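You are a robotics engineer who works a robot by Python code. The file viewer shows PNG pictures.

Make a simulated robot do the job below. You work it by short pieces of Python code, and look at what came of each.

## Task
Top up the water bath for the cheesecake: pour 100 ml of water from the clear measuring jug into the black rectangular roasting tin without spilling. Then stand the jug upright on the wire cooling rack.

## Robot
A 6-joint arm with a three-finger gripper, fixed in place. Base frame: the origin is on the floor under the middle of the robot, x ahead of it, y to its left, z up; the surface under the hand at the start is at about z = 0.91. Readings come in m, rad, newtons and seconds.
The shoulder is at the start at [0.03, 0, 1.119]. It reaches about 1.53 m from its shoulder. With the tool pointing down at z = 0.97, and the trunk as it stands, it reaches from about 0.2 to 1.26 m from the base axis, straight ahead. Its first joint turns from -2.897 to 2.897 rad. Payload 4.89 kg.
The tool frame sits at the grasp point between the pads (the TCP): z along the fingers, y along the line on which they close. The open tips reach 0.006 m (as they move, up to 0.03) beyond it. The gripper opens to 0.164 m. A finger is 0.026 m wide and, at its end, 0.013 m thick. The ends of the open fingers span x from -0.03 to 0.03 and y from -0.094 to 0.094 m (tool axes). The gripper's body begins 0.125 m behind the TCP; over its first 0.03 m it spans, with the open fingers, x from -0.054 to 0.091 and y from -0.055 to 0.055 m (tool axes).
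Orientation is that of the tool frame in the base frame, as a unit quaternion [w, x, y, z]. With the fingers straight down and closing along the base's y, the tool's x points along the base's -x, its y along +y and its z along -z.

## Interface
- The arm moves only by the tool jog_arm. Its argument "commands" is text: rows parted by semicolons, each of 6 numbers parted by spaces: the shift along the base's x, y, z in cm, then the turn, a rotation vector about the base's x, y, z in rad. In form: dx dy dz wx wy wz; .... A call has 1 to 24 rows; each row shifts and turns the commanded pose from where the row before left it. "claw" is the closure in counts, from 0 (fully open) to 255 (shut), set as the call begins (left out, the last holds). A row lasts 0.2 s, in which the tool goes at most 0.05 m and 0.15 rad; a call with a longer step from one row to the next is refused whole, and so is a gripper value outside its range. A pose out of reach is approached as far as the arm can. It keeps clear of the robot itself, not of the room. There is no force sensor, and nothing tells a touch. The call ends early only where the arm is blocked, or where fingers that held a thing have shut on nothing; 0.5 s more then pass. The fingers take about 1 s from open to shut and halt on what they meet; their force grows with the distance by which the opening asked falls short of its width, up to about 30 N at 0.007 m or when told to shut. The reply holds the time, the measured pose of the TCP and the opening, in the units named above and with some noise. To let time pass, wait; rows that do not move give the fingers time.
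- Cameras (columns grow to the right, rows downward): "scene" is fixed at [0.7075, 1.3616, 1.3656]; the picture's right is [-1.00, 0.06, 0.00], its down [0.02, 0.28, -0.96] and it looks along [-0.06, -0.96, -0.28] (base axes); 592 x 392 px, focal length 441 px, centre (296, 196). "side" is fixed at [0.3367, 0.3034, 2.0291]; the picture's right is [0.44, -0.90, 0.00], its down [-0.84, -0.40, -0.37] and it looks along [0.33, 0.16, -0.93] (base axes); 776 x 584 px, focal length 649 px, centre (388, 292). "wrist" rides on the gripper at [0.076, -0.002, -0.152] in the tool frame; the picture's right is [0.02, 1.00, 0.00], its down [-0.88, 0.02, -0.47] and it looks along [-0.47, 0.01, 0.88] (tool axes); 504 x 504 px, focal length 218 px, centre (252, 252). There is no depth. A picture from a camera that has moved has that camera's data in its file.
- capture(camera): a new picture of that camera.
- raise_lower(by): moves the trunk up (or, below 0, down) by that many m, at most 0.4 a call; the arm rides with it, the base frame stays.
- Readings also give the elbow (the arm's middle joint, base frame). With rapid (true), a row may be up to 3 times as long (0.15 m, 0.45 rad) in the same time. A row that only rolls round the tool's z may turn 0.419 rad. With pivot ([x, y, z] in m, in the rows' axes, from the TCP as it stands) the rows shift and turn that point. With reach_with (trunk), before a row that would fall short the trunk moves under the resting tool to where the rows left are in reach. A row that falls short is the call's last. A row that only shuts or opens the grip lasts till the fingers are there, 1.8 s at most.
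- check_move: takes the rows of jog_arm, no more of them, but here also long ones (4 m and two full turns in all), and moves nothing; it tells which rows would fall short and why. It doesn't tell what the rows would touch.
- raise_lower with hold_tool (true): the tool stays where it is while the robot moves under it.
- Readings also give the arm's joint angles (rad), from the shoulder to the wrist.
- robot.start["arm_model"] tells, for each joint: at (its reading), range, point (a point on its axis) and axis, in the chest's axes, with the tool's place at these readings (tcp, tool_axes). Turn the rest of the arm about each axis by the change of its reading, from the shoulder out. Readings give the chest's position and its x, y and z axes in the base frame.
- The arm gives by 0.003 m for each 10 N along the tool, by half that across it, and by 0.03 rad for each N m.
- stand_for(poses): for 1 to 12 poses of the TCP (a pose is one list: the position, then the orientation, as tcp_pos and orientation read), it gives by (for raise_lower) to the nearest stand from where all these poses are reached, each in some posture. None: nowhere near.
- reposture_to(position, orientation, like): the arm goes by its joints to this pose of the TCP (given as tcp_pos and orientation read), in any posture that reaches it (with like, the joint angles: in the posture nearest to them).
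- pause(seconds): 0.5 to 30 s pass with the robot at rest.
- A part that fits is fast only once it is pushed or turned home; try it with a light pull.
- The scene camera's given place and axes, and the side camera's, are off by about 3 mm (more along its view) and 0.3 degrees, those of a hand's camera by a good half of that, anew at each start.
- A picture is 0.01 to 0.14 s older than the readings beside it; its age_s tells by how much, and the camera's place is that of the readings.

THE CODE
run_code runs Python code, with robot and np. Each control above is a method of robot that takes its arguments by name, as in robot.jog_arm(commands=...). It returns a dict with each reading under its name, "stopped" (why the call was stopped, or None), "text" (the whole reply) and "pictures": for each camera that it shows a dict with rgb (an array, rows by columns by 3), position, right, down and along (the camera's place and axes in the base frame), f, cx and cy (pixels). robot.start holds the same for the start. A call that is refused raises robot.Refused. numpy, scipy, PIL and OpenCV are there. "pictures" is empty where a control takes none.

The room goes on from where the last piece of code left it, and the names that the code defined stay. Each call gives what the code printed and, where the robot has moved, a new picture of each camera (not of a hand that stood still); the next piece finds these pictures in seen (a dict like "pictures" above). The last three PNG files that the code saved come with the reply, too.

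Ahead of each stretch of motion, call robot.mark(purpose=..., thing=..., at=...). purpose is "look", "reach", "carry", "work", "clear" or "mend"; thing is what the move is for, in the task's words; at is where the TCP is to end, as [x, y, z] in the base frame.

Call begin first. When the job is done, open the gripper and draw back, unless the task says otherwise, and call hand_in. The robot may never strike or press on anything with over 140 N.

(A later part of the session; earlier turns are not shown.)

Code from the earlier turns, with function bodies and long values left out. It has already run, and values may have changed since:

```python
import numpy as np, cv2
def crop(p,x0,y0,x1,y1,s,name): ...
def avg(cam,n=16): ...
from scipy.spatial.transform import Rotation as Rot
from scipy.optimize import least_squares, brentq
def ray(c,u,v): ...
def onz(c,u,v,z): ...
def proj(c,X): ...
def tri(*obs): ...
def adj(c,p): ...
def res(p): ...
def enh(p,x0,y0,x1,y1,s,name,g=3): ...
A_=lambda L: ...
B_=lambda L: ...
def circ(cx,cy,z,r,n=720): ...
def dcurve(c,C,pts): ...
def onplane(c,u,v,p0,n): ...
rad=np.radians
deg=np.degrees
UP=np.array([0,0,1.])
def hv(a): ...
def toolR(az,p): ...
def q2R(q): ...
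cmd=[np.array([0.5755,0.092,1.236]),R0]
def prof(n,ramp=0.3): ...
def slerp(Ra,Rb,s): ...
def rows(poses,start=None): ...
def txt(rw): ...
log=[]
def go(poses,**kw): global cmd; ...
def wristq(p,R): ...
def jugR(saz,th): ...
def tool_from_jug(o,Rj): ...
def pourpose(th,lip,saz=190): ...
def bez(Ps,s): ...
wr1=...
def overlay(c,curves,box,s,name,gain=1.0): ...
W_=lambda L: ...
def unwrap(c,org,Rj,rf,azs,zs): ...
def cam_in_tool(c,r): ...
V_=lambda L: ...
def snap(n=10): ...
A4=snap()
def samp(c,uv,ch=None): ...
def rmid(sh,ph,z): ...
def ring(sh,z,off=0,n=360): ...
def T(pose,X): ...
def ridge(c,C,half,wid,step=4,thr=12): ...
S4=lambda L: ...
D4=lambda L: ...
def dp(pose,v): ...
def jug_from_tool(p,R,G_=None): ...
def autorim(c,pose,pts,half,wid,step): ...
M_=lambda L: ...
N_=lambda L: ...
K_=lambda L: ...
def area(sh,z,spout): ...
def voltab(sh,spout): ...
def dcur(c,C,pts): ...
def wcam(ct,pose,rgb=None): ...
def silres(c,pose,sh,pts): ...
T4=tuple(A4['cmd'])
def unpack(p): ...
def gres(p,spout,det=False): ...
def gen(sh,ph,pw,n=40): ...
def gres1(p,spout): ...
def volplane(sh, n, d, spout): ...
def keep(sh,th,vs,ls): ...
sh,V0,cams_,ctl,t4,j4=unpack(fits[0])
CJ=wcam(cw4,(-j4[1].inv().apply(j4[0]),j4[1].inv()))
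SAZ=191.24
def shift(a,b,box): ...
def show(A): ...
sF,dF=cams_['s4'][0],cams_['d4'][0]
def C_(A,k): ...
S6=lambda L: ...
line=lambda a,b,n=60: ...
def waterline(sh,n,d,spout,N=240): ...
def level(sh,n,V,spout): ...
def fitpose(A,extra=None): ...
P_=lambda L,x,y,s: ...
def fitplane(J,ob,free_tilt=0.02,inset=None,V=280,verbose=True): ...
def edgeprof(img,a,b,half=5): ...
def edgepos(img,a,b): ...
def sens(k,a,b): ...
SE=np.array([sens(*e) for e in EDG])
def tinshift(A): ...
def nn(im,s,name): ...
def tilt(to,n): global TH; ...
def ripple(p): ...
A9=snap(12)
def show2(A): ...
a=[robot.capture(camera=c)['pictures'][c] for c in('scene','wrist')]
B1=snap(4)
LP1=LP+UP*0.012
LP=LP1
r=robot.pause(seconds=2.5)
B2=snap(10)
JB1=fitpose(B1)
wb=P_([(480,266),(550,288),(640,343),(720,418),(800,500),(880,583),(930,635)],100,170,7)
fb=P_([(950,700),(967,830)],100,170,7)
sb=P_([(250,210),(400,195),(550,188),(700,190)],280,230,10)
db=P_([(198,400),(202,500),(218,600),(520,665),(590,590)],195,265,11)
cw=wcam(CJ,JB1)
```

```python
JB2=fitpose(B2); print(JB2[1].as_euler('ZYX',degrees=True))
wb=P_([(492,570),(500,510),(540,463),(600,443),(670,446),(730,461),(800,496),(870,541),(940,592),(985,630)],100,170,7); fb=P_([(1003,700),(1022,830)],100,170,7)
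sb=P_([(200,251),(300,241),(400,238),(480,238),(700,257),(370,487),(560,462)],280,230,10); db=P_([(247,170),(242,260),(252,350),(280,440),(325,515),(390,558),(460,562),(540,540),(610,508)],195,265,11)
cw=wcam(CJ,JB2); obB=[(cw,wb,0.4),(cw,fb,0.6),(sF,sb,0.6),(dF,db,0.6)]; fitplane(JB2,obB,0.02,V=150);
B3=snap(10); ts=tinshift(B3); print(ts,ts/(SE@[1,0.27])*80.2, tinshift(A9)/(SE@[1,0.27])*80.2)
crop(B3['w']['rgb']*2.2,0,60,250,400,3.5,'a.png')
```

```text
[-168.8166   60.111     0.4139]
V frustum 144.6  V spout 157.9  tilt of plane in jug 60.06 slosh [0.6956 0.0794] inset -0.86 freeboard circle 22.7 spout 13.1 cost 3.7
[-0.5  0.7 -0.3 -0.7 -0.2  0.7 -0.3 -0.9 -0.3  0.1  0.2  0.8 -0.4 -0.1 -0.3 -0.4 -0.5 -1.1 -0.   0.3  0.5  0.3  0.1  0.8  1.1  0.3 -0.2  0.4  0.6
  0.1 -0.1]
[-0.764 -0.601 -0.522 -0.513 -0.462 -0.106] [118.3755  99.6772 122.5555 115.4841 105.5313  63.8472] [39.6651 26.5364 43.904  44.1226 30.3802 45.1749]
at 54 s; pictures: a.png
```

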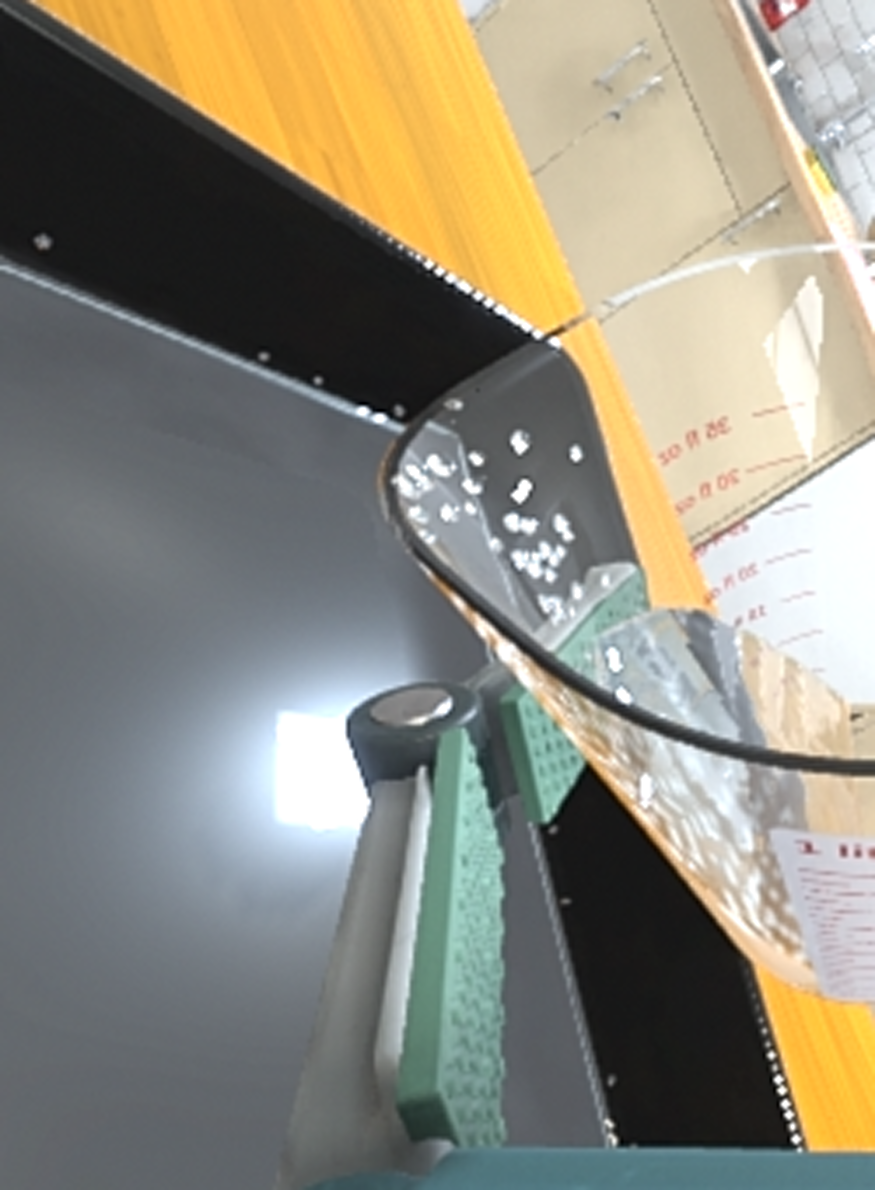

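```python
robot.mark(purpose='work',thing='bring the measuring jug upright after the pour',at=[float(v) for v in T4[0]])
p0,Ra=cmd
poses=[(p0+(T4[0]-p0)*s+UP*0.012*np.sin(np.pi*s),slerp(Ra,T4[1],s)) for s in prof(16,0.4)]
print([round(T(jug_from_tool(*q),ring(sh,-0.002,0.001))[:,2].min(),3) for q in poses])
r=go(poses); r=robot.pause(seconds=2); log.append(r)
B4=snap(10)
crop(B4['s']['rgb']*1.5,280,175,405,305,8,'a.png')
crop(B4['w']['rgb']*1.5,185,225,320,355,8,'b.png')
crop(B4['d']['rgb']*1.5,165,210,295,350,7,'c.png')
print(tinshift(B4)); print('jug in hand',shift(A4['w'],B4['w'],(228,300,275,330)),'scene',shift(A4['s'],B4['s'],(290,150,400,240)),'side',shift(A4['d'],B4['d'],(180,215,260,250)))
```

```text
[np.float64(1.006), np.float64(1.006), np.float64(1.006), np.float64(1.005), np.float64(1.005), np.float64(1.005), np.float64(1.006), np.float64(1.006), np.float64(1.006), np.float64(1.007), np.float64(1.007), np.float64(1.008), np.float64(1.008), np.float64(1.009), np.float64(1.009), np.float64(1.009)]
t 57.7 stopped None pos [0.5717, 0.6871, 1.0983] err [0.0008 0.0001 0.0013] rot err deg [-0.2443 -0.3471 -0.1043] w 0.1158 q [-0.651, 0.442, 0.0, 2.477, 1.045, 1.016, 1.861]
[-0.758 -0.587 -0.514 -0.51   3.865 -1.459]
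Traceback (most recent call last):
  File "code42", line 11, in <module>
    print(tinshift(B4)); print('jug in hand',shift(A4['w'],B4['w'],(228,300,275,330)),'scene',shift(A4['s'],B4['s'],(290,150,400,240)),'side',shift(A4['d'],B4['d'],(180,215,260,250)))
                                             ~~~~~^^^^^^^^^^^^^^^^^^^^^^^^^^^^^^^^^^^
  File "code22", line 4, in shift
    W=np.eye(2,3,dtype=np.float32); cc,W=cv2.findTransformECC(f(a),f(b),W,cv2.MOTION_TRANSLATION,(3,100,1e-6),None,1); return W[:,2],round(cc,3)
                                         ~~~~~~~~~~~~~~~~~~~~^^^^^^^^^^^^^^^^^^^^^^^^^^^^^^^^^^^^^^^^^^^^^^^^^^^^^^^^
cv2.error: OpenCV(4.12.0) /io/opencv/modules/video/src/ecc.cpp:589: error: (-7:Iterations do not converge) The algorithm stopped before its convergence. The correlation is going to be minimized. Images may be uncorrelated or non-overlapped in function 'findTransformECC'
at 60 s; pictures: scene, wrist, side, a.png, b.png, c.png
```

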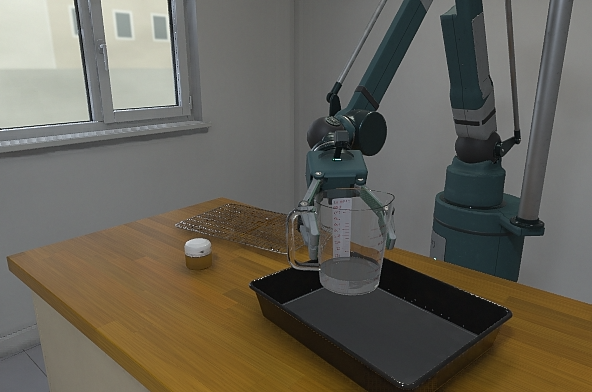

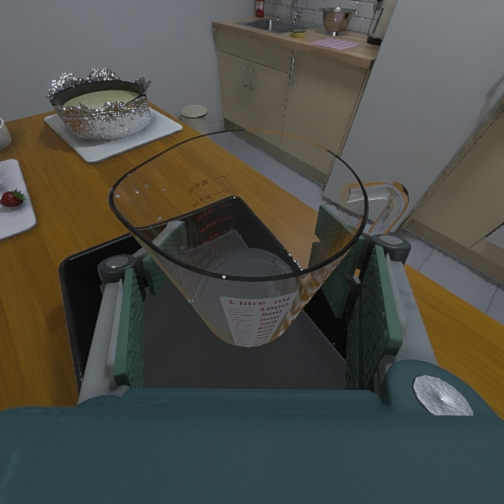

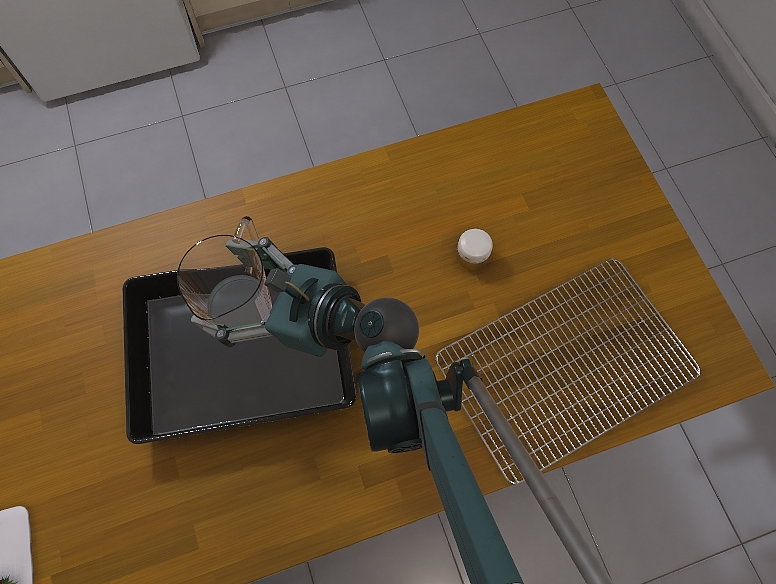

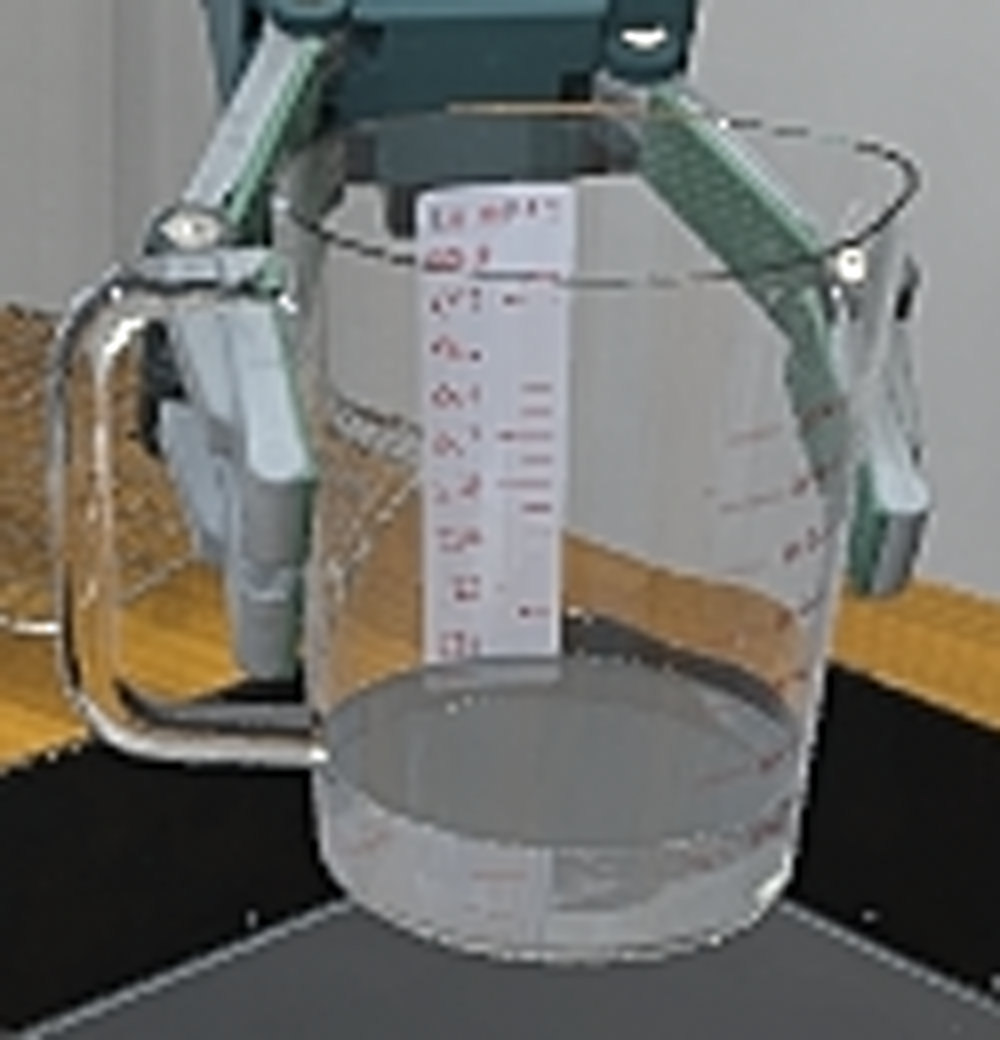

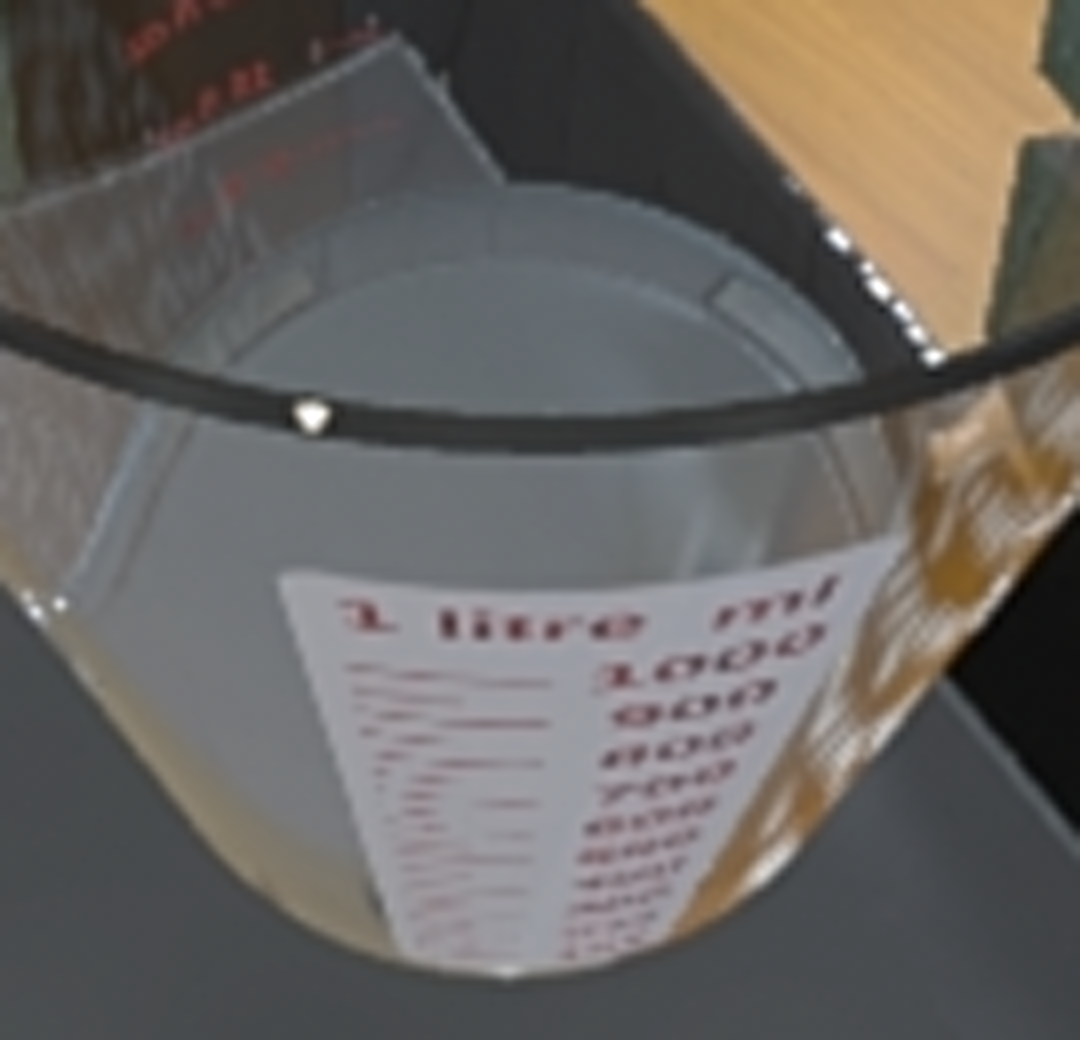

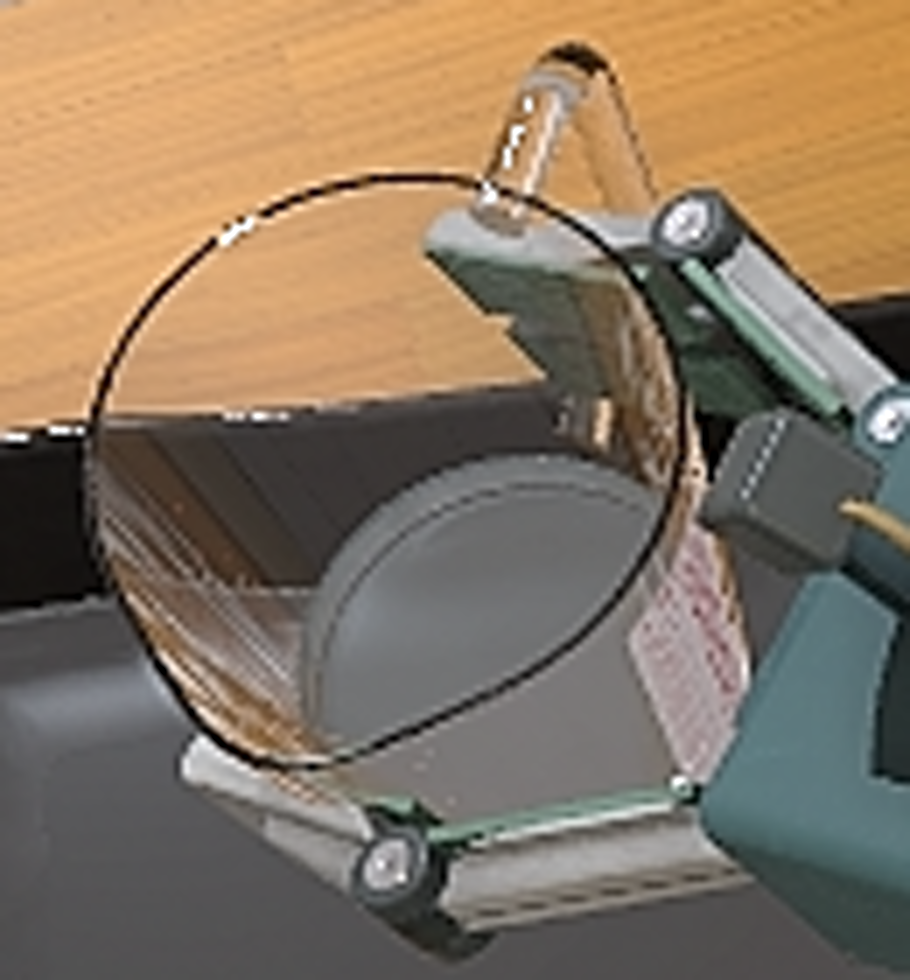

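```python
rp=ridge(C_(B4,'d'),T(j4,ring(sh,sh[2])),2,2.2,4,8)
rs=S4([(315,229),(360,250),(400,260),(560,282),(640,283),(720,277),(820,252),(880,219),(912,182),(900,158),(870,146),(800,131),(720,122),(560,108),(470,108)])
o=least_squares(lambda v:np.r_[dcur(dF,T(dp(j4,v),ring(sh,sh[2])),rp)/0.3,dcur(sF,T(dp(j4,v),ring(sh,sh[2])),rs)/0.3,v[:3]/0.002,v[3:]/0.01],np.zeros(6),loss='soft_l1'); print(o.x)
JB4=dp(j4,o.x)
wq=K_([(200,338),(290,243),(370,203),(520,182),(600,189),(700,223),(780,280),(850,355)])
sq=S4([(340,712),(390,682),(450,665),(560,657),(660,666),(740,692),(790,725),(730,825),(640,846),(560,847),(460,836),(400,820),(345,785)])
dq=D4([(300,690),(308,605),(360,520),(430,472),(510,452),(580,457),(650,489)])
fitplane(JB4,[(wcam(CJ,JB4),wq,0.4),(sF,sq,0.6),(dF,dq,0.6)],0.03,V=170);
crop(B4['s']['rgb']*2.5,240,262,300,332,14,'a.png')
crop(B4['s']['rgb']*2.5,370,290,525,392,8,'b.png')
crop(wr1['rgb']*2.2,0,210,80,340,8,'c.png')
```

```text
[-0.0004 -0.0005 -0.0004 -0.0081  0.0034  0.0016]
V frustum 174.2  V spout 174.9  tilt of plane in jug 2.36 slosh [ 2.1027 -0.4403] inset -0.18 freeboard circle 125.6 spout 125.8 cost 13.2
[-5.3 -0.9  0.1 -0.4  0.5  0.7 -0.4  0.3 -1.7 -1.3 -0.8 -0.   1.1  1.6  2.3 -0.4 -0.1 -0.3  0.2  0.7 -0.1 -1.2 -0.2  0.7  1.   1.   1.1  0.6  1.2
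 -0.3 -0. ]
at 60 s; pictures: a.png, b.png, c.png
```

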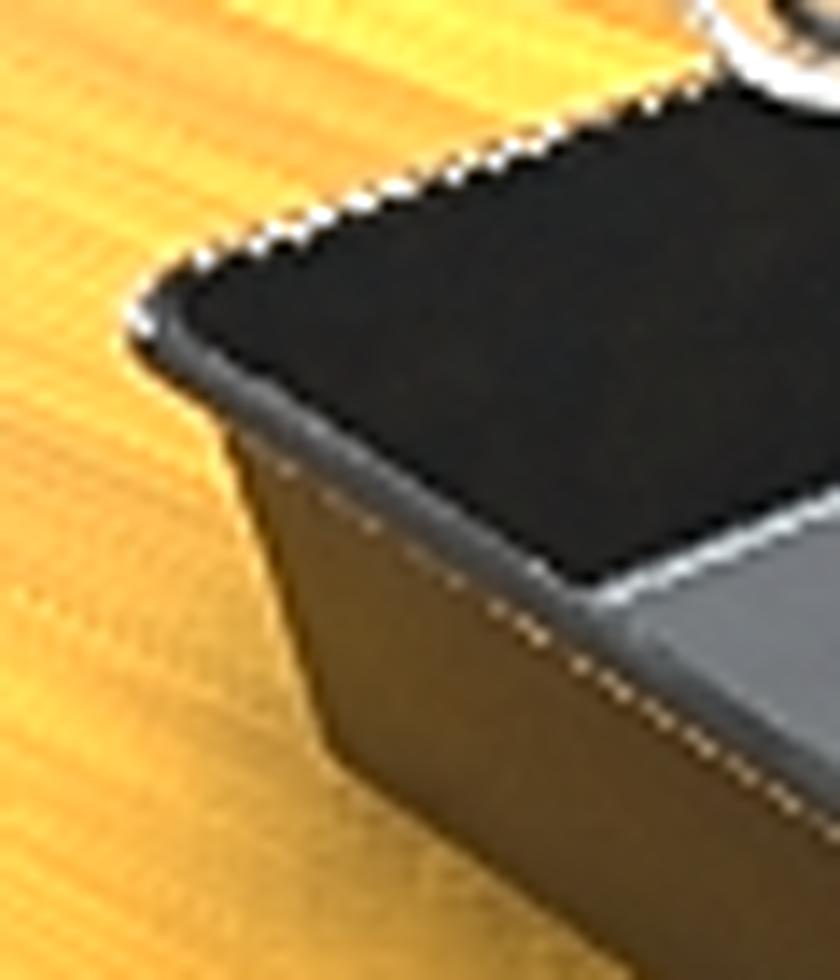

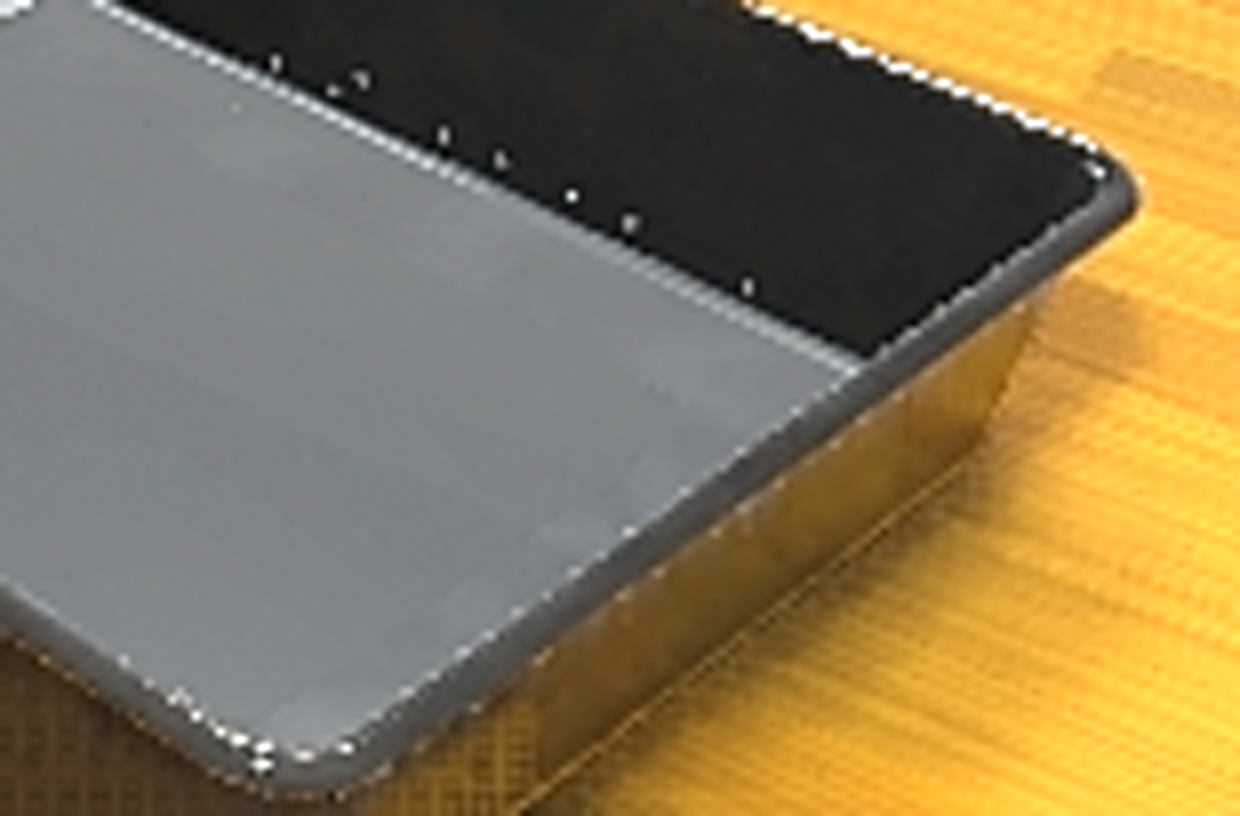

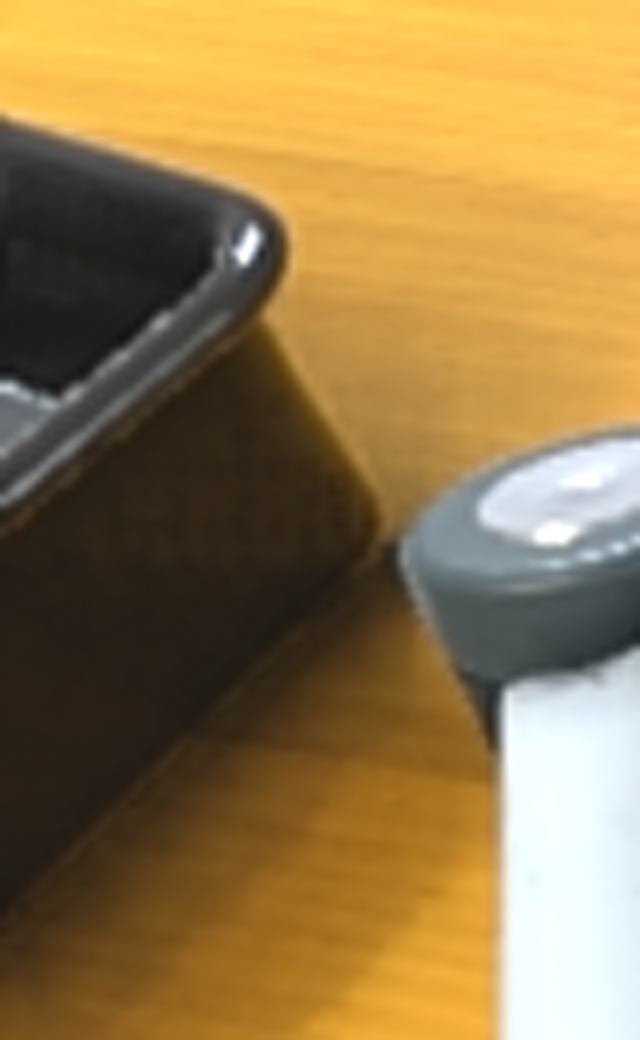

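```python
# fit the tin: rounded rectangle rim (bead centre line) and floor outline
def rrect(a,b,rc,z,n=16,m=24):
    P=[]
    cs=[(a-rc,b-rc,0),(-(a-rc),b-rc,90),(-(a-rc),-(b-rc),180),(a-rc,-(b-rc),270)]
    for k,(cx,cy,t0) in enumerate(cs):
        t=rad(t0+np.linspace(0,90,n)); arc=np.stack([cx+rc*np.cos(t),cy+rc*np.sin(t)],1); nx=cs[(k+1)%4]
        e=np.array([nx[0]+rc*np.cos(rad(nx[2])),nx[1]+rc*np.sin(rad(nx[2]))])
        P+=list(arc)+list(arc[-1]+(e-arc[-1])*np.linspace(0,1,m+2)[1:-1,None])
    P=np.array(P); return np.c_[P,np.full(len(P),z)]
dT=P_([(54,400),(62,700),(600,107),(780,80),(945,400),(912,190),(600,772),(300,822),(850,728),(57,203),(888,80),(982,703),(76,847)],110,230,4)
sT=np.r_[P_([(700,157),(560,98),(300,110),(900,236)],240,230,4),P_([(1140,200)],370,290,8),P_([(124,325)],240,262,14),P_([(455,61)],240,230,4)]
sB=np.r_[P_([(330,755),(480,865),(620,970)],240,262,14),P_([(985,435),(760,610),(530,795)],370,290,8)]
def tres(p):
    pose=(np.array([p[0],p[1],0.907]),Rot.from_euler('z',p[2])); C=T(pose,rrect(p[3],p[4],p[5],p[6]))
    out=[]
    for c,pts in((dF,dT),(sF,sT)):
        dist=np.array([(onz(c,u,v,0.972)-c['position'])@c['along'] for u,v in pts]); out.append(np.abs(dcur(c,C,pts))-0.004*c['f']/dist)
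    out.append(dcur(sF,T(pose,rrect(p[3]-p[7],p[4]-p[7],0.004,0)),sB)); return np.concatenate(out)
o=least_squares(tres,[0.5295,0.677,rad(35.4),0.141,0.181,0.015,0.065,0.018],x_scale=0.001); print(o.x,deg(o.x[2]),np.round(o.fun,1)); tp=o.x
TIN0=(np.array([tp[0],tp[1],0.907]),Rot.from_euler('z',tp[2]))
JS=np.array([0.715,0.45,0.9087])
lean=rad(16); zt=np.array([np.sin(lean),0,-np.cos(lean)]); xt=np.array([0,1.,0]); Rt=Rot.from_matrix(np.stack([xt,np.cross(zt,xt),zt],1))
tip=np.array([-(tp[3]-tp[7])-0.002,-0.015,0.013]); GT=[tip-0.03*zt,Rt]
def tool_from_tin(P): return (T(P,GT[0]),P[1]*GT[1])
BC=np.array([-(tp[3]-tp[7]),-(tp[4]-tp[7]),0]); LC=np.array([-tp[3]+0.293*tp[5],-tp[4]+0.293*tp[5],tp[6]+0.004])
def tinpour(th,yaw=5.4):
    R=Rot.from_euler('z',rad(yaw))*Rot.from_rotvec(np.array([1,-1,0])/2**.5*rad(th))
    o=JS-R.apply(LC); o[2]=1.075-R.apply(BC)[2]; return (o,R)
Jset=tool_from_jug(JS,jugR(185,0))
seq=[(Jset[0]+UP*0.1,Jset[1]),Jset,(Jset[0]-0.12*Jset[1].as_matrix()[:,2],Jset[1])]
g=tool_from_tin(TIN0); seq+=[(g[0]-0.15*g[1].as_matrix()[:,2],g[1]),g,(g[0]+UP*0.18,g[1])]+[tool_from_tin(tinpour(t)) for t in(15,30,40,50)]
for p,R in seq: print(p,*wristq(p,R))
print(robot.check_move(commands=txt(rows(seq)))['text'])
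```

```text
[0.5283 0.676  0.6223 0.142  0.1818 0.0094 0.0678 0.0178] 35.655632377079634 [ 0.5  0.7  0.7  0.3  0.   0.3 -0.2 -0.9 -0.2  0.5 -0.4  1.  -0.5 -0.6 -0.2 -0.4  0.1 -0.5 -0.3 -1.  -0.4 -0.4 -0.2  2.  -1.1 -0.2]
[0.7131 0.454  1.0945] [-0.2737  1.1052  1.258   1.7252] [0.6933 0.1862 1.2213]
[0.7131 0.454  0.9945] [-0.2737  1.1052  1.258   1.7252] [0.6933 0.1862 1.1213]
[0.7051 0.3458 1.0457] [-0.1185  1.1223  1.3973  1.6546] [0.6853 0.078  1.1726]
[0.3942 0.5613 1.093 ] [-1.0455 -0.1172  1.3168  2.009 ] [0.3277 0.5136 1.3785]
[0.4278 0.5854 0.9488] [-1.0186 -0.1102  1.3137  1.9814] [0.3613 0.5377 1.2343]
[0.4278 0.5854 1.1288] [-1.0186 -0.1102  1.3137  1.9814] [0.3613 0.5377 1.4143]
[0.7066 0.6166 1.1408] [-0.7892 -0.1743  1.1008  2.3341] [0.5793 0.5535 1.4016]
[0.7037 0.613  1.1603] [-0.7806 -0.1747  0.8426  2.3785] [0.5361 0.5013 1.3786]
[0.6988 0.6071 1.1701] [-0.7743 -0.1831  0.6706  2.4145] [0.5089 0.4684 1.3516]
[0.6918 0.5986 1.177 ] [-0.7678 -0.2051  0.4991  2.4635] [0.484  0.4383 1.3162]
would fall short: row 5, 6 (row 5: the arm would meet the robot's body; short by 0.083 m and 0.0 rad; another posture of the arm reaches the last pose; with reach_with the robot looks for a place from which the rows are in reach)
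at 60 s; pictures: scene, wrist, side
```

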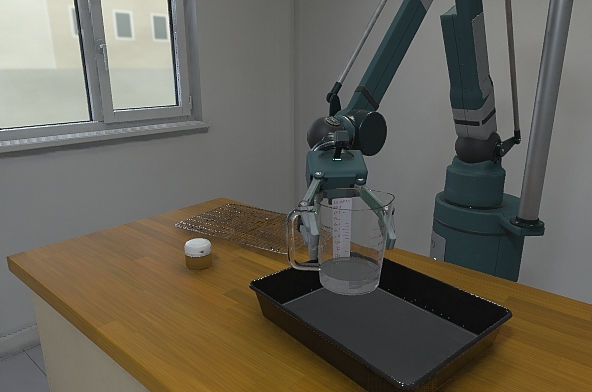

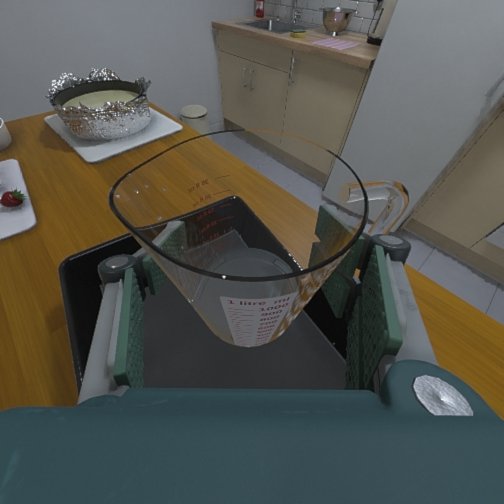

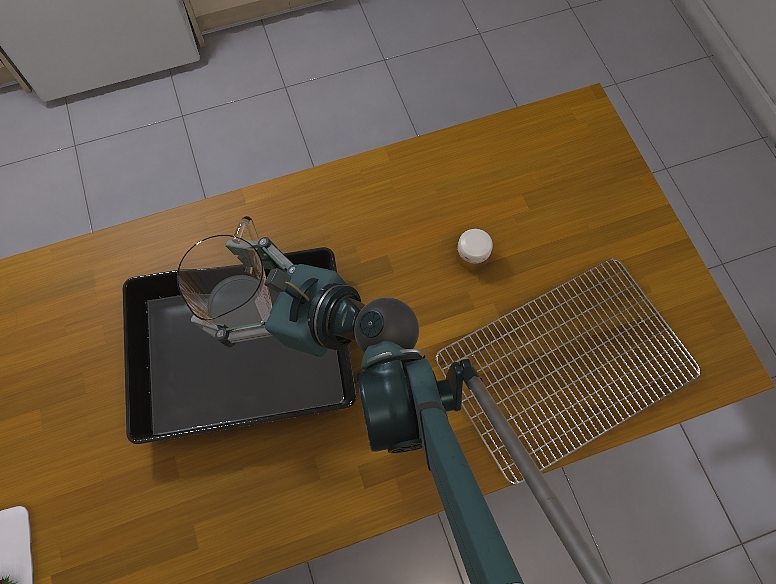

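```python
def R2q(R): q=R.as_quat(); return [float(q[3]),float(q[0]),float(q[1]),float(q[2])]
def pl(P): return [float(v) for v in P[0]]+R2q(P[1])
print(robot.stand_for(poses=[pl(x) for x in seq])['text'])
print(robot.stand_for(poses=[pl(g)])['text'])
for d in ([0,0,0],[0.02,-0.02,0],[0.04,-0.04,0],[0.06,-0.06,0],[0.04,0.03,0]):
    s2=[(seq[3][0]+d,g[1]),(g[0]+d,g[1])]
    print(d,robot.check_move(commands=txt(rows(s2)))['text'])
crop(B4['s']['rgb']*1.6,380,0,592,300,4,'a.png')
```

```text
by: None
by: 0.1
[0, 0, 0] would fall short: row 2 (row 2: the arm would meet the robot's body; short by 0.086 m and 0.0 rad; the last pose is in reach with the trunk moved by 0.05 m; with reach_with the robot looks for a place from which the rows are in reach)
[0.02, -0.02, 0] would fall short: row 2 (row 2: the arm would meet the robot's body; short by 0.069 m and 0.0 rad; the last pose is in reach with the trunk moved by 0.05 m; with reach_with the robot looks for a place from which the rows are in reach)
[0.04, -0.04, 0] every row is in reach
[0.06, -0.06, 0] every row is in reach
[0.04, 0.03, 0] would fall short: row 2 (row 2: the arm would meet the robot's body; short by 0.122 m and 0.0 rad; another posture of the arm reaches the last pose; with reach_with the robot looks for a place from which the rows are in reach)
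at 60 s; pictures: scene, wrist, side, a.png
```

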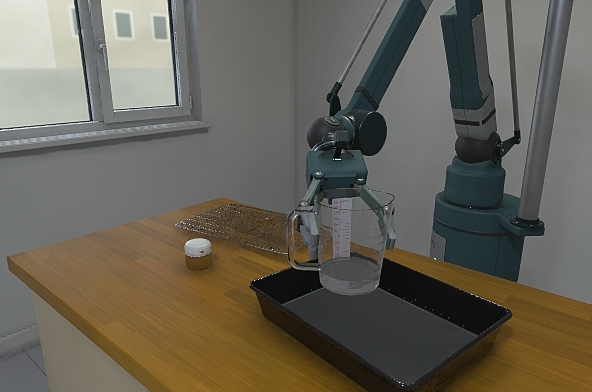

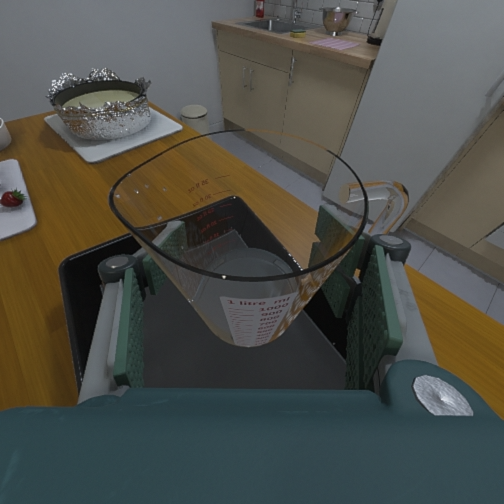

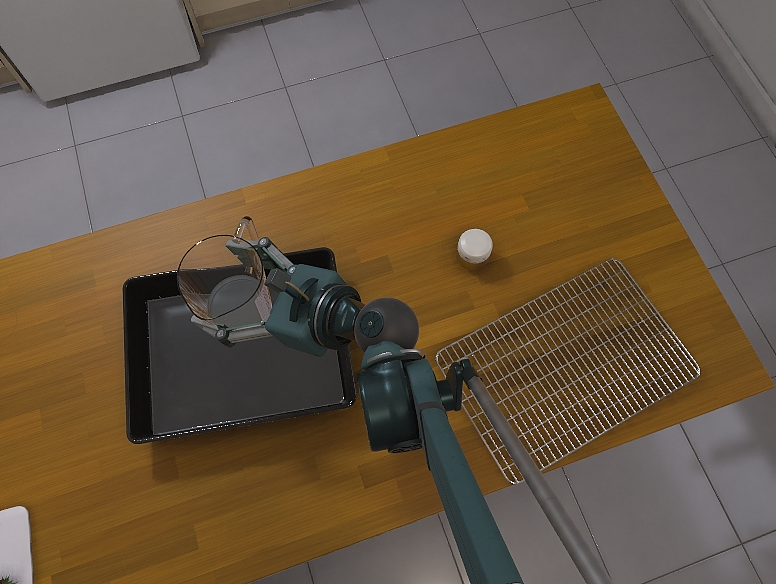

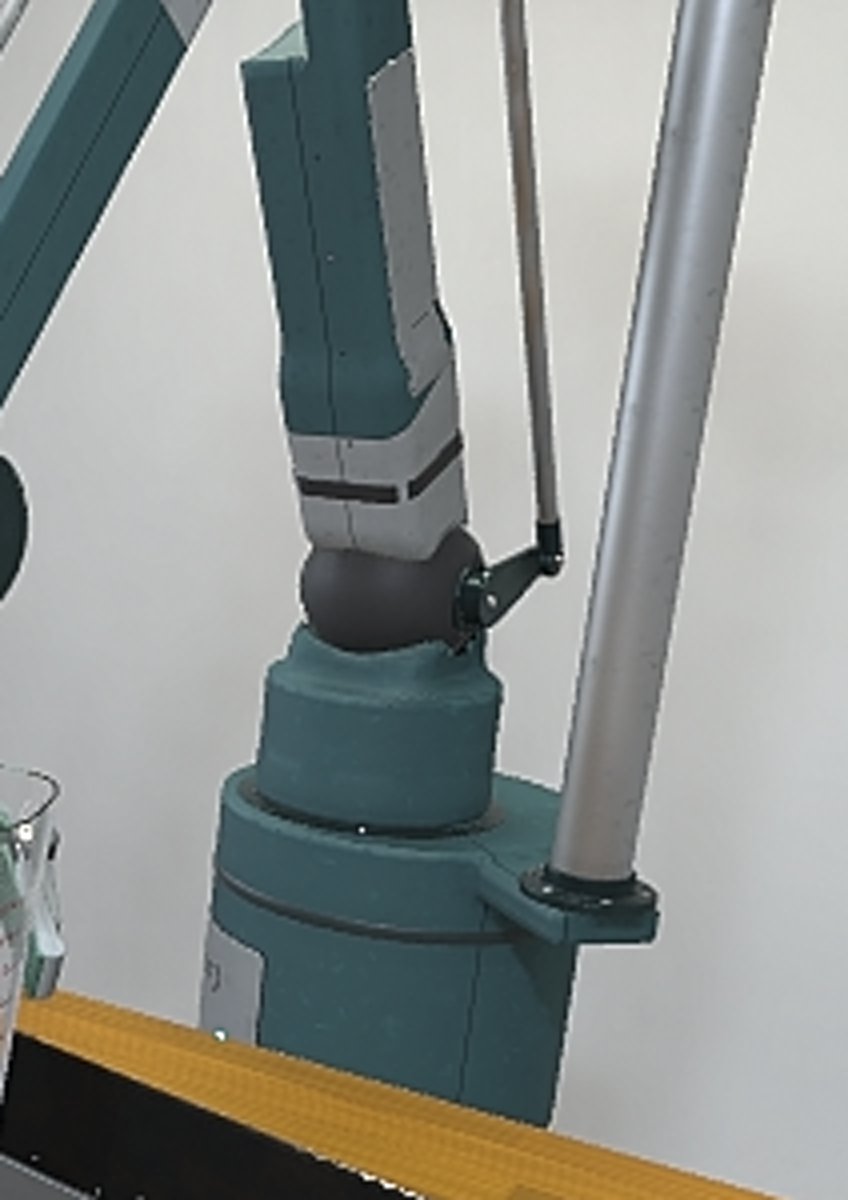

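```python
def setGT(roll,yoff=-0.015,lean=16,tipz=0.015):
    global GT
    l=rad(lean); zt=np.array([np.sin(l),0,-np.cos(l)]); xt=np.array([0,1.,0]); R=Rot.from_matrix(np.stack([xt,np.cross(zt,xt),zt],1))*Rot.from_euler('y',rad(roll))
    tip=np.array([-(tp[3]-tp[7])-tipz*0.24,yoff,tipz]); GT=[tip-0.03*R.as_matrix()[:,2],R]
for roll in(10,13,16,20):
    setGT(roll,-0.01); g=tool_from_tin(TIN0)
    Rl=TIN0[1]*Rot.from_rotvec([rad(3),-rad(8),0]); ol=T(TIN0,BC)+UP*0.01-Rl.apply(BC); gl=tool_from_tin((ol,Rl))
    s2=[(g[0]-0.12*g[1].as_matrix()[:,2],g[1]),g,gl,(gl[0]+UP*0.16+0.02*hv(35),gl[1])]+[tool_from_tin(tinpour(t)) for t in(15,30,40,50)]
    print(roll,robot.check_move(commands=txt(rows(s2)))['text']); print([wristq(*x)[0].round(2).tolist() for x in s2])
```

```text
10 would fall short: row 2 (row 2: the arm would meet the robot's body; short by 0.028 m and 0.0 rad; another posture of the arm reaches the last pose; with reach_with the robot looks for a place from which the rows are in reach)
[[-0.92, 0.09, 1.25, 1.83], [-0.94, 0.08, 1.25, 1.85], [-0.94, 0.1, 1.11, 1.83], [-0.93, 0.1, 1.11, 1.82], [-0.74, 0.01, 0.98, 2.19], [-0.72, 0.07, 0.73, 2.16], [-0.71, 0.14, 0.56, 2.12], [-0.7, 0.25, 0.39, 2.03]]
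13 every row is in reach
[[-0.89, 0.16, 1.25, 1.78], [-0.91, 0.15, 1.24, 1.81], [-0.91, 0.17, 1.1, 1.78], [-0.9, 0.17, 1.1, 1.76], [-0.72, 0.08, 0.96, 2.14], [-0.7, 0.16, 0.7, 2.08], [-0.69, 0.26, 0.54, 2.0], [-0.68, 0.43, 0.38, 1.85]]
16 every row is in reach
[[-0.85, 0.22, 1.25, 1.72], [-0.89, 0.21, 1.24, 1.76], [-0.88, 0.24, 1.09, 1.72], [-0.87, 0.25, 1.1, 1.71], [-0.7, 0.15, 0.93, 2.09], [-0.68, 0.26, 0.68, 1.99], [-0.67, 0.39, 0.52, 1.88], [-0.66, 0.62, 0.38, 1.67]]
20 every row is in reach
[[-0.79, 0.31, 1.25, 1.64], [-0.85, 0.29, 1.23, 1.7], [-0.84, 0.34, 1.1, 1.64], [-0.83, 0.34, 1.1, 1.63], [-0.67, 0.24, 0.9, 2.01], [-0.66, 0.4, 0.67, 1.87], [-0.64, 0.57, 0.52, 1.71], [-0.63, 0.85, 0.4, 1.44]]
at 60 s; pictures: scene, wrist, side
```

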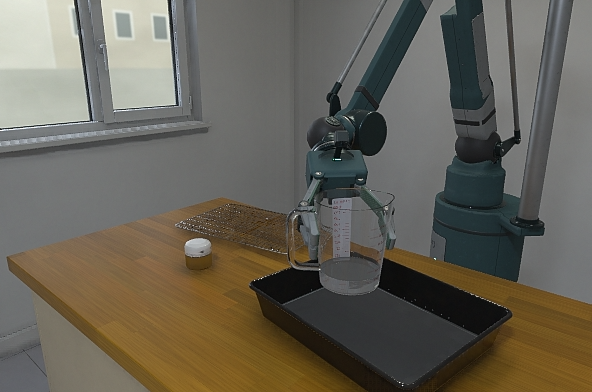

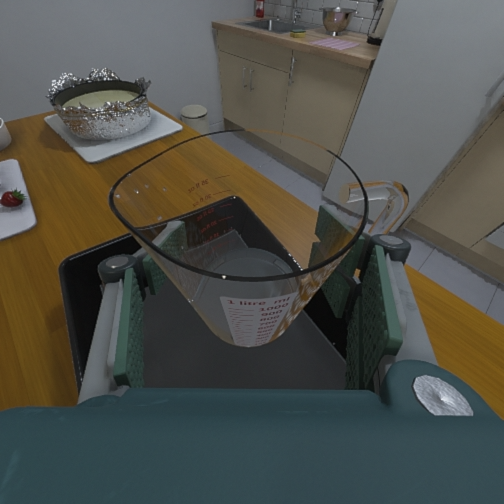

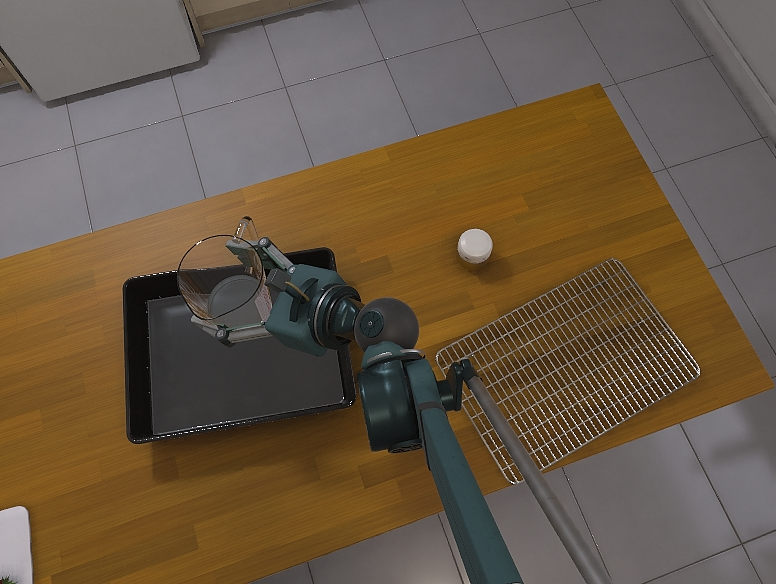

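```python
Rs=toolR(86,25); ps=np.array([0.7131,0.454,0.9948])
p0,Ra=cmd; top=ps+UP*0.105
poses=[]
for s in prof(17,0.35):
    p=bez([p0,(p0+top)/2+UP*0.003,top,top,top-UP*0.03,ps],s)
    u=np.clip(np.linalg.norm((p-p0)[:2])/np.linalg.norm((ps-p0)[:2]),0,1); poses.append((p,slerp(Ra,Rs,u)))
for q in poses:
    b=TIN0[1].inv().apply(T(jug_from_tool(*q),ring(sh,-0.002,0.001))-TIN0[0]); print(q[0],'base y max %.3f z %.3f'%(b[:,1].max(),b[:,2].min()))
rw=rows(poses); print(np.linalg.norm(rw[:,:3],axis=1).max())
ck=robot.check_move(commands=txt(rw))['text']; print(ck)
ok=all((lambda b:b[:,2].min()>0.088 or b[:,1].max()<-0.205)(TIN0[1].inv().apply(T(jug_from_tool(*q),ring(sh,-0.002,0.001))-TIN0[0])) for q in poses); print(ok)
if ok and 'every row' in ck:
    robot.mark(purpose='mend',thing='stand the measuring jug beside the tin to take back the excess water',at=[float(v) for v in ps])
    r=go(poses)
    C1=snap(6); crop(C1['s']['rgb']*1.5,220,180,340,310,8,'a.png')
```

```text
[0.5736 0.6826 1.0972] base y max 0.025 z 0.102
[0.5817 0.6693 1.0976] base y max 0.009 z 0.103
[0.595  0.6475 1.0982] base y max -0.016 z 0.103
[0.613  0.618  1.0989] base y max -0.051 z 0.104
[0.6345 0.5828 1.0993] base y max -0.092 z 0.104
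[0.6573 0.5454 1.0991] base y max -0.135 z 0.104
[0.6772 0.5129 1.0976] base y max -0.173 z 0.103
[0.692  0.4886 1.0944] base y max -0.202 z 0.099
[0.702  0.4721 1.0888] base y max -0.221 z 0.094
[0.7082 0.462  1.08  ] base y max -0.233 z 0.085
[0.7114 0.4567 1.0672] base y max -0.239 z 0.072
[0.7127 0.4547 1.051 ] base y max -0.241 z 0.056
[0.713  0.4541 1.0341] base y max -0.242 z 0.039
[0.7131 0.454  1.0184] base y max -0.242 z 0.023
[0.7131 0.454  1.0058] base y max -0.242 z 0.011
[0.7131 0.454  0.9976] base y max -0.242 z 0.003
[0.7131 0.454  0.9948] base y max -0.242 z -0.000
4.3816017533333875
every row is in reach
True
t 63.4 stopped None pos [0.7141, 0.4544, 0.9964] err [0.001  0.0004 0.0016] rot err deg [0.1563 0.0711 0.1089] w 0.1158 q [-0.272, 0.606, 0.0, 2.662, 1.114, 1.264, 1.719]
at 63 s; pictures: scene, wrist, side, a.png
```

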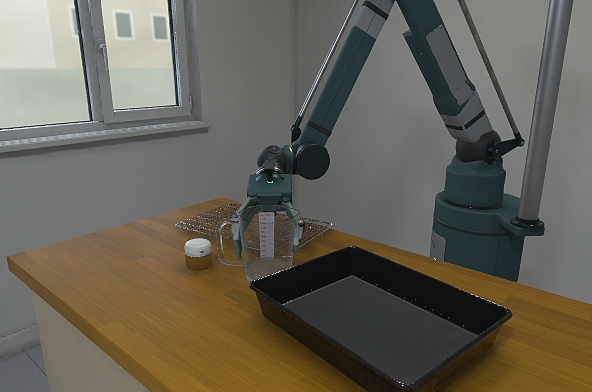

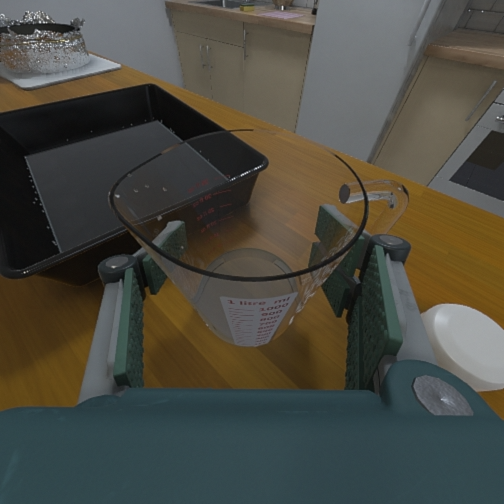

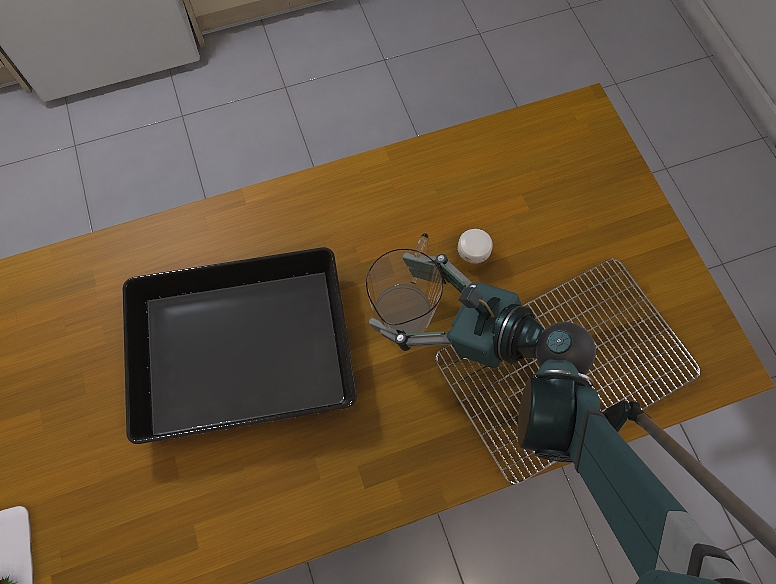

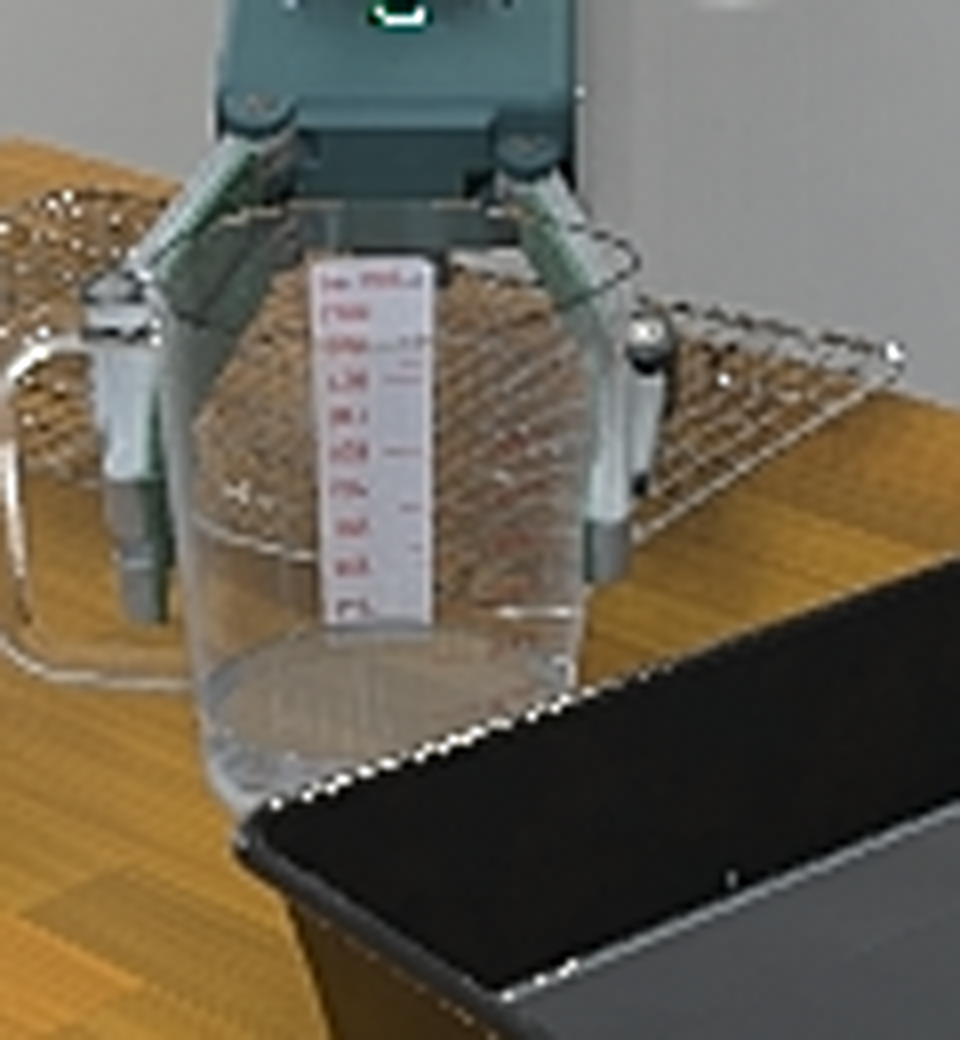

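```python
setGT(15,-0.008); g=tool_from_tin(TIN0); zT=g[1].as_matrix()[:,2]; zs=Rs.as_matrix()[:,2]
def handpts(w):
    f=[[x,y*(w/2+t),z] for x in(-.03,.03) for y in(-1,1) for t in(0,0.022) for z in(0.025,-0.02,-0.06)]
    b=[[x,y,z] for x in(-.055,.04) for y in(-.06,0,.06) for z in(-.12,-.2)]+[[0.095,0,-0.15]]
    return np.array(f+b)
def jugclear(X):
    d=np.hypot(*(X[:,:2]-JS[:2]).T)-0.073; h=X[:,2]-1.06
    return np.where((d>0)&(h>0),np.hypot(d,h),np.maximum(d,h)).min()
back=ps-0.125*zs; preT=g[0]-0.105*zT
sw=[(bez([back,back-0.06*zs+[-0.09,0,0.03],preT-0.12*zT+[0.0,-0.03,-0.03],preT],s),slerp(Rs,g[1],s)) for s in prof(16,0.3)]
print([round(jugclear(T(q,handpts(0.15))),3) for q in sw]); rw=rows(sw,(back,Rs)); print(np.linalg.norm(rw[:,:3],axis=1).max(),np.linalg.norm(rw[:,3:],axis=1).max())
ck=robot.check_move(commands=txt(rows([(back,Rs)]+sw+[g])))['text']; print(ck)
if 'every row' in ck and min(jugclear(T(q,handpts(0.15))) for q in sw)>0.015:
    robot.mark(purpose='mend',thing='let go of the jug and reach for the roasting tin',at=[float(v) for v in g[0]])
    r=go([(cmd[0],cmd[1])],claw=22)
    C2=snap(6)
    if r['width']>0.14:
        r=go([(ps+(back-ps)*s,Rs) for s in prof(6,0.35)])
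        C3=snap(6)
        r=go(sw,claw=195)
        C4=snap(8); crop(C4['w']['rgb']*2.0,100,100,400,400,4,'a.png')
```

```text
[np.float64(0.03), np.float64(0.028), np.float64(0.027), np.float64(0.03), np.float64(0.031), np.float64(0.017), np.float64(0.019), np.float64(0.032), np.float64(0.053), np.float64(0.081), np.float64(0.11), np.float64(0.135), np.float64(0.151), np.float64(0.159), np.float64(0.163), np.float64(0.164)]
4.141101341661898 0.09406844567386509
every row is in reach
t 64.4 stopped None pos [0.7142, 0.4542, 0.9965] err [0.0011 0.0002 0.0017] rot err deg [0.0856 0.0052 0.0638] w 0.1496 q [-0.272, 0.604, 0.0, 2.66, 1.112, 1.264, 1.721]
t 66.0 stopped None pos [0.7052, 0.3413, 1.0495] err [0.     0.0003 0.0019] rot err deg [0.0856 0.0052 0.0638] w 0.1501 q [-0.11, 0.487, 0.0, 2.597, 1.127, 1.408, 1.648]
t 69.7 stopped None pos [0.4207, 0.5444, 1.0484] err [ 0.0004 -0.0013  0.0011] rot err deg [-0.0396 -0.1629  0.2622] w 0.039 q [-0.864, 0.14, 0.0, 2.346, 0.201, 1.243, 1.737]
at 70 s; pictures: scene, wrist, side, a.png
```

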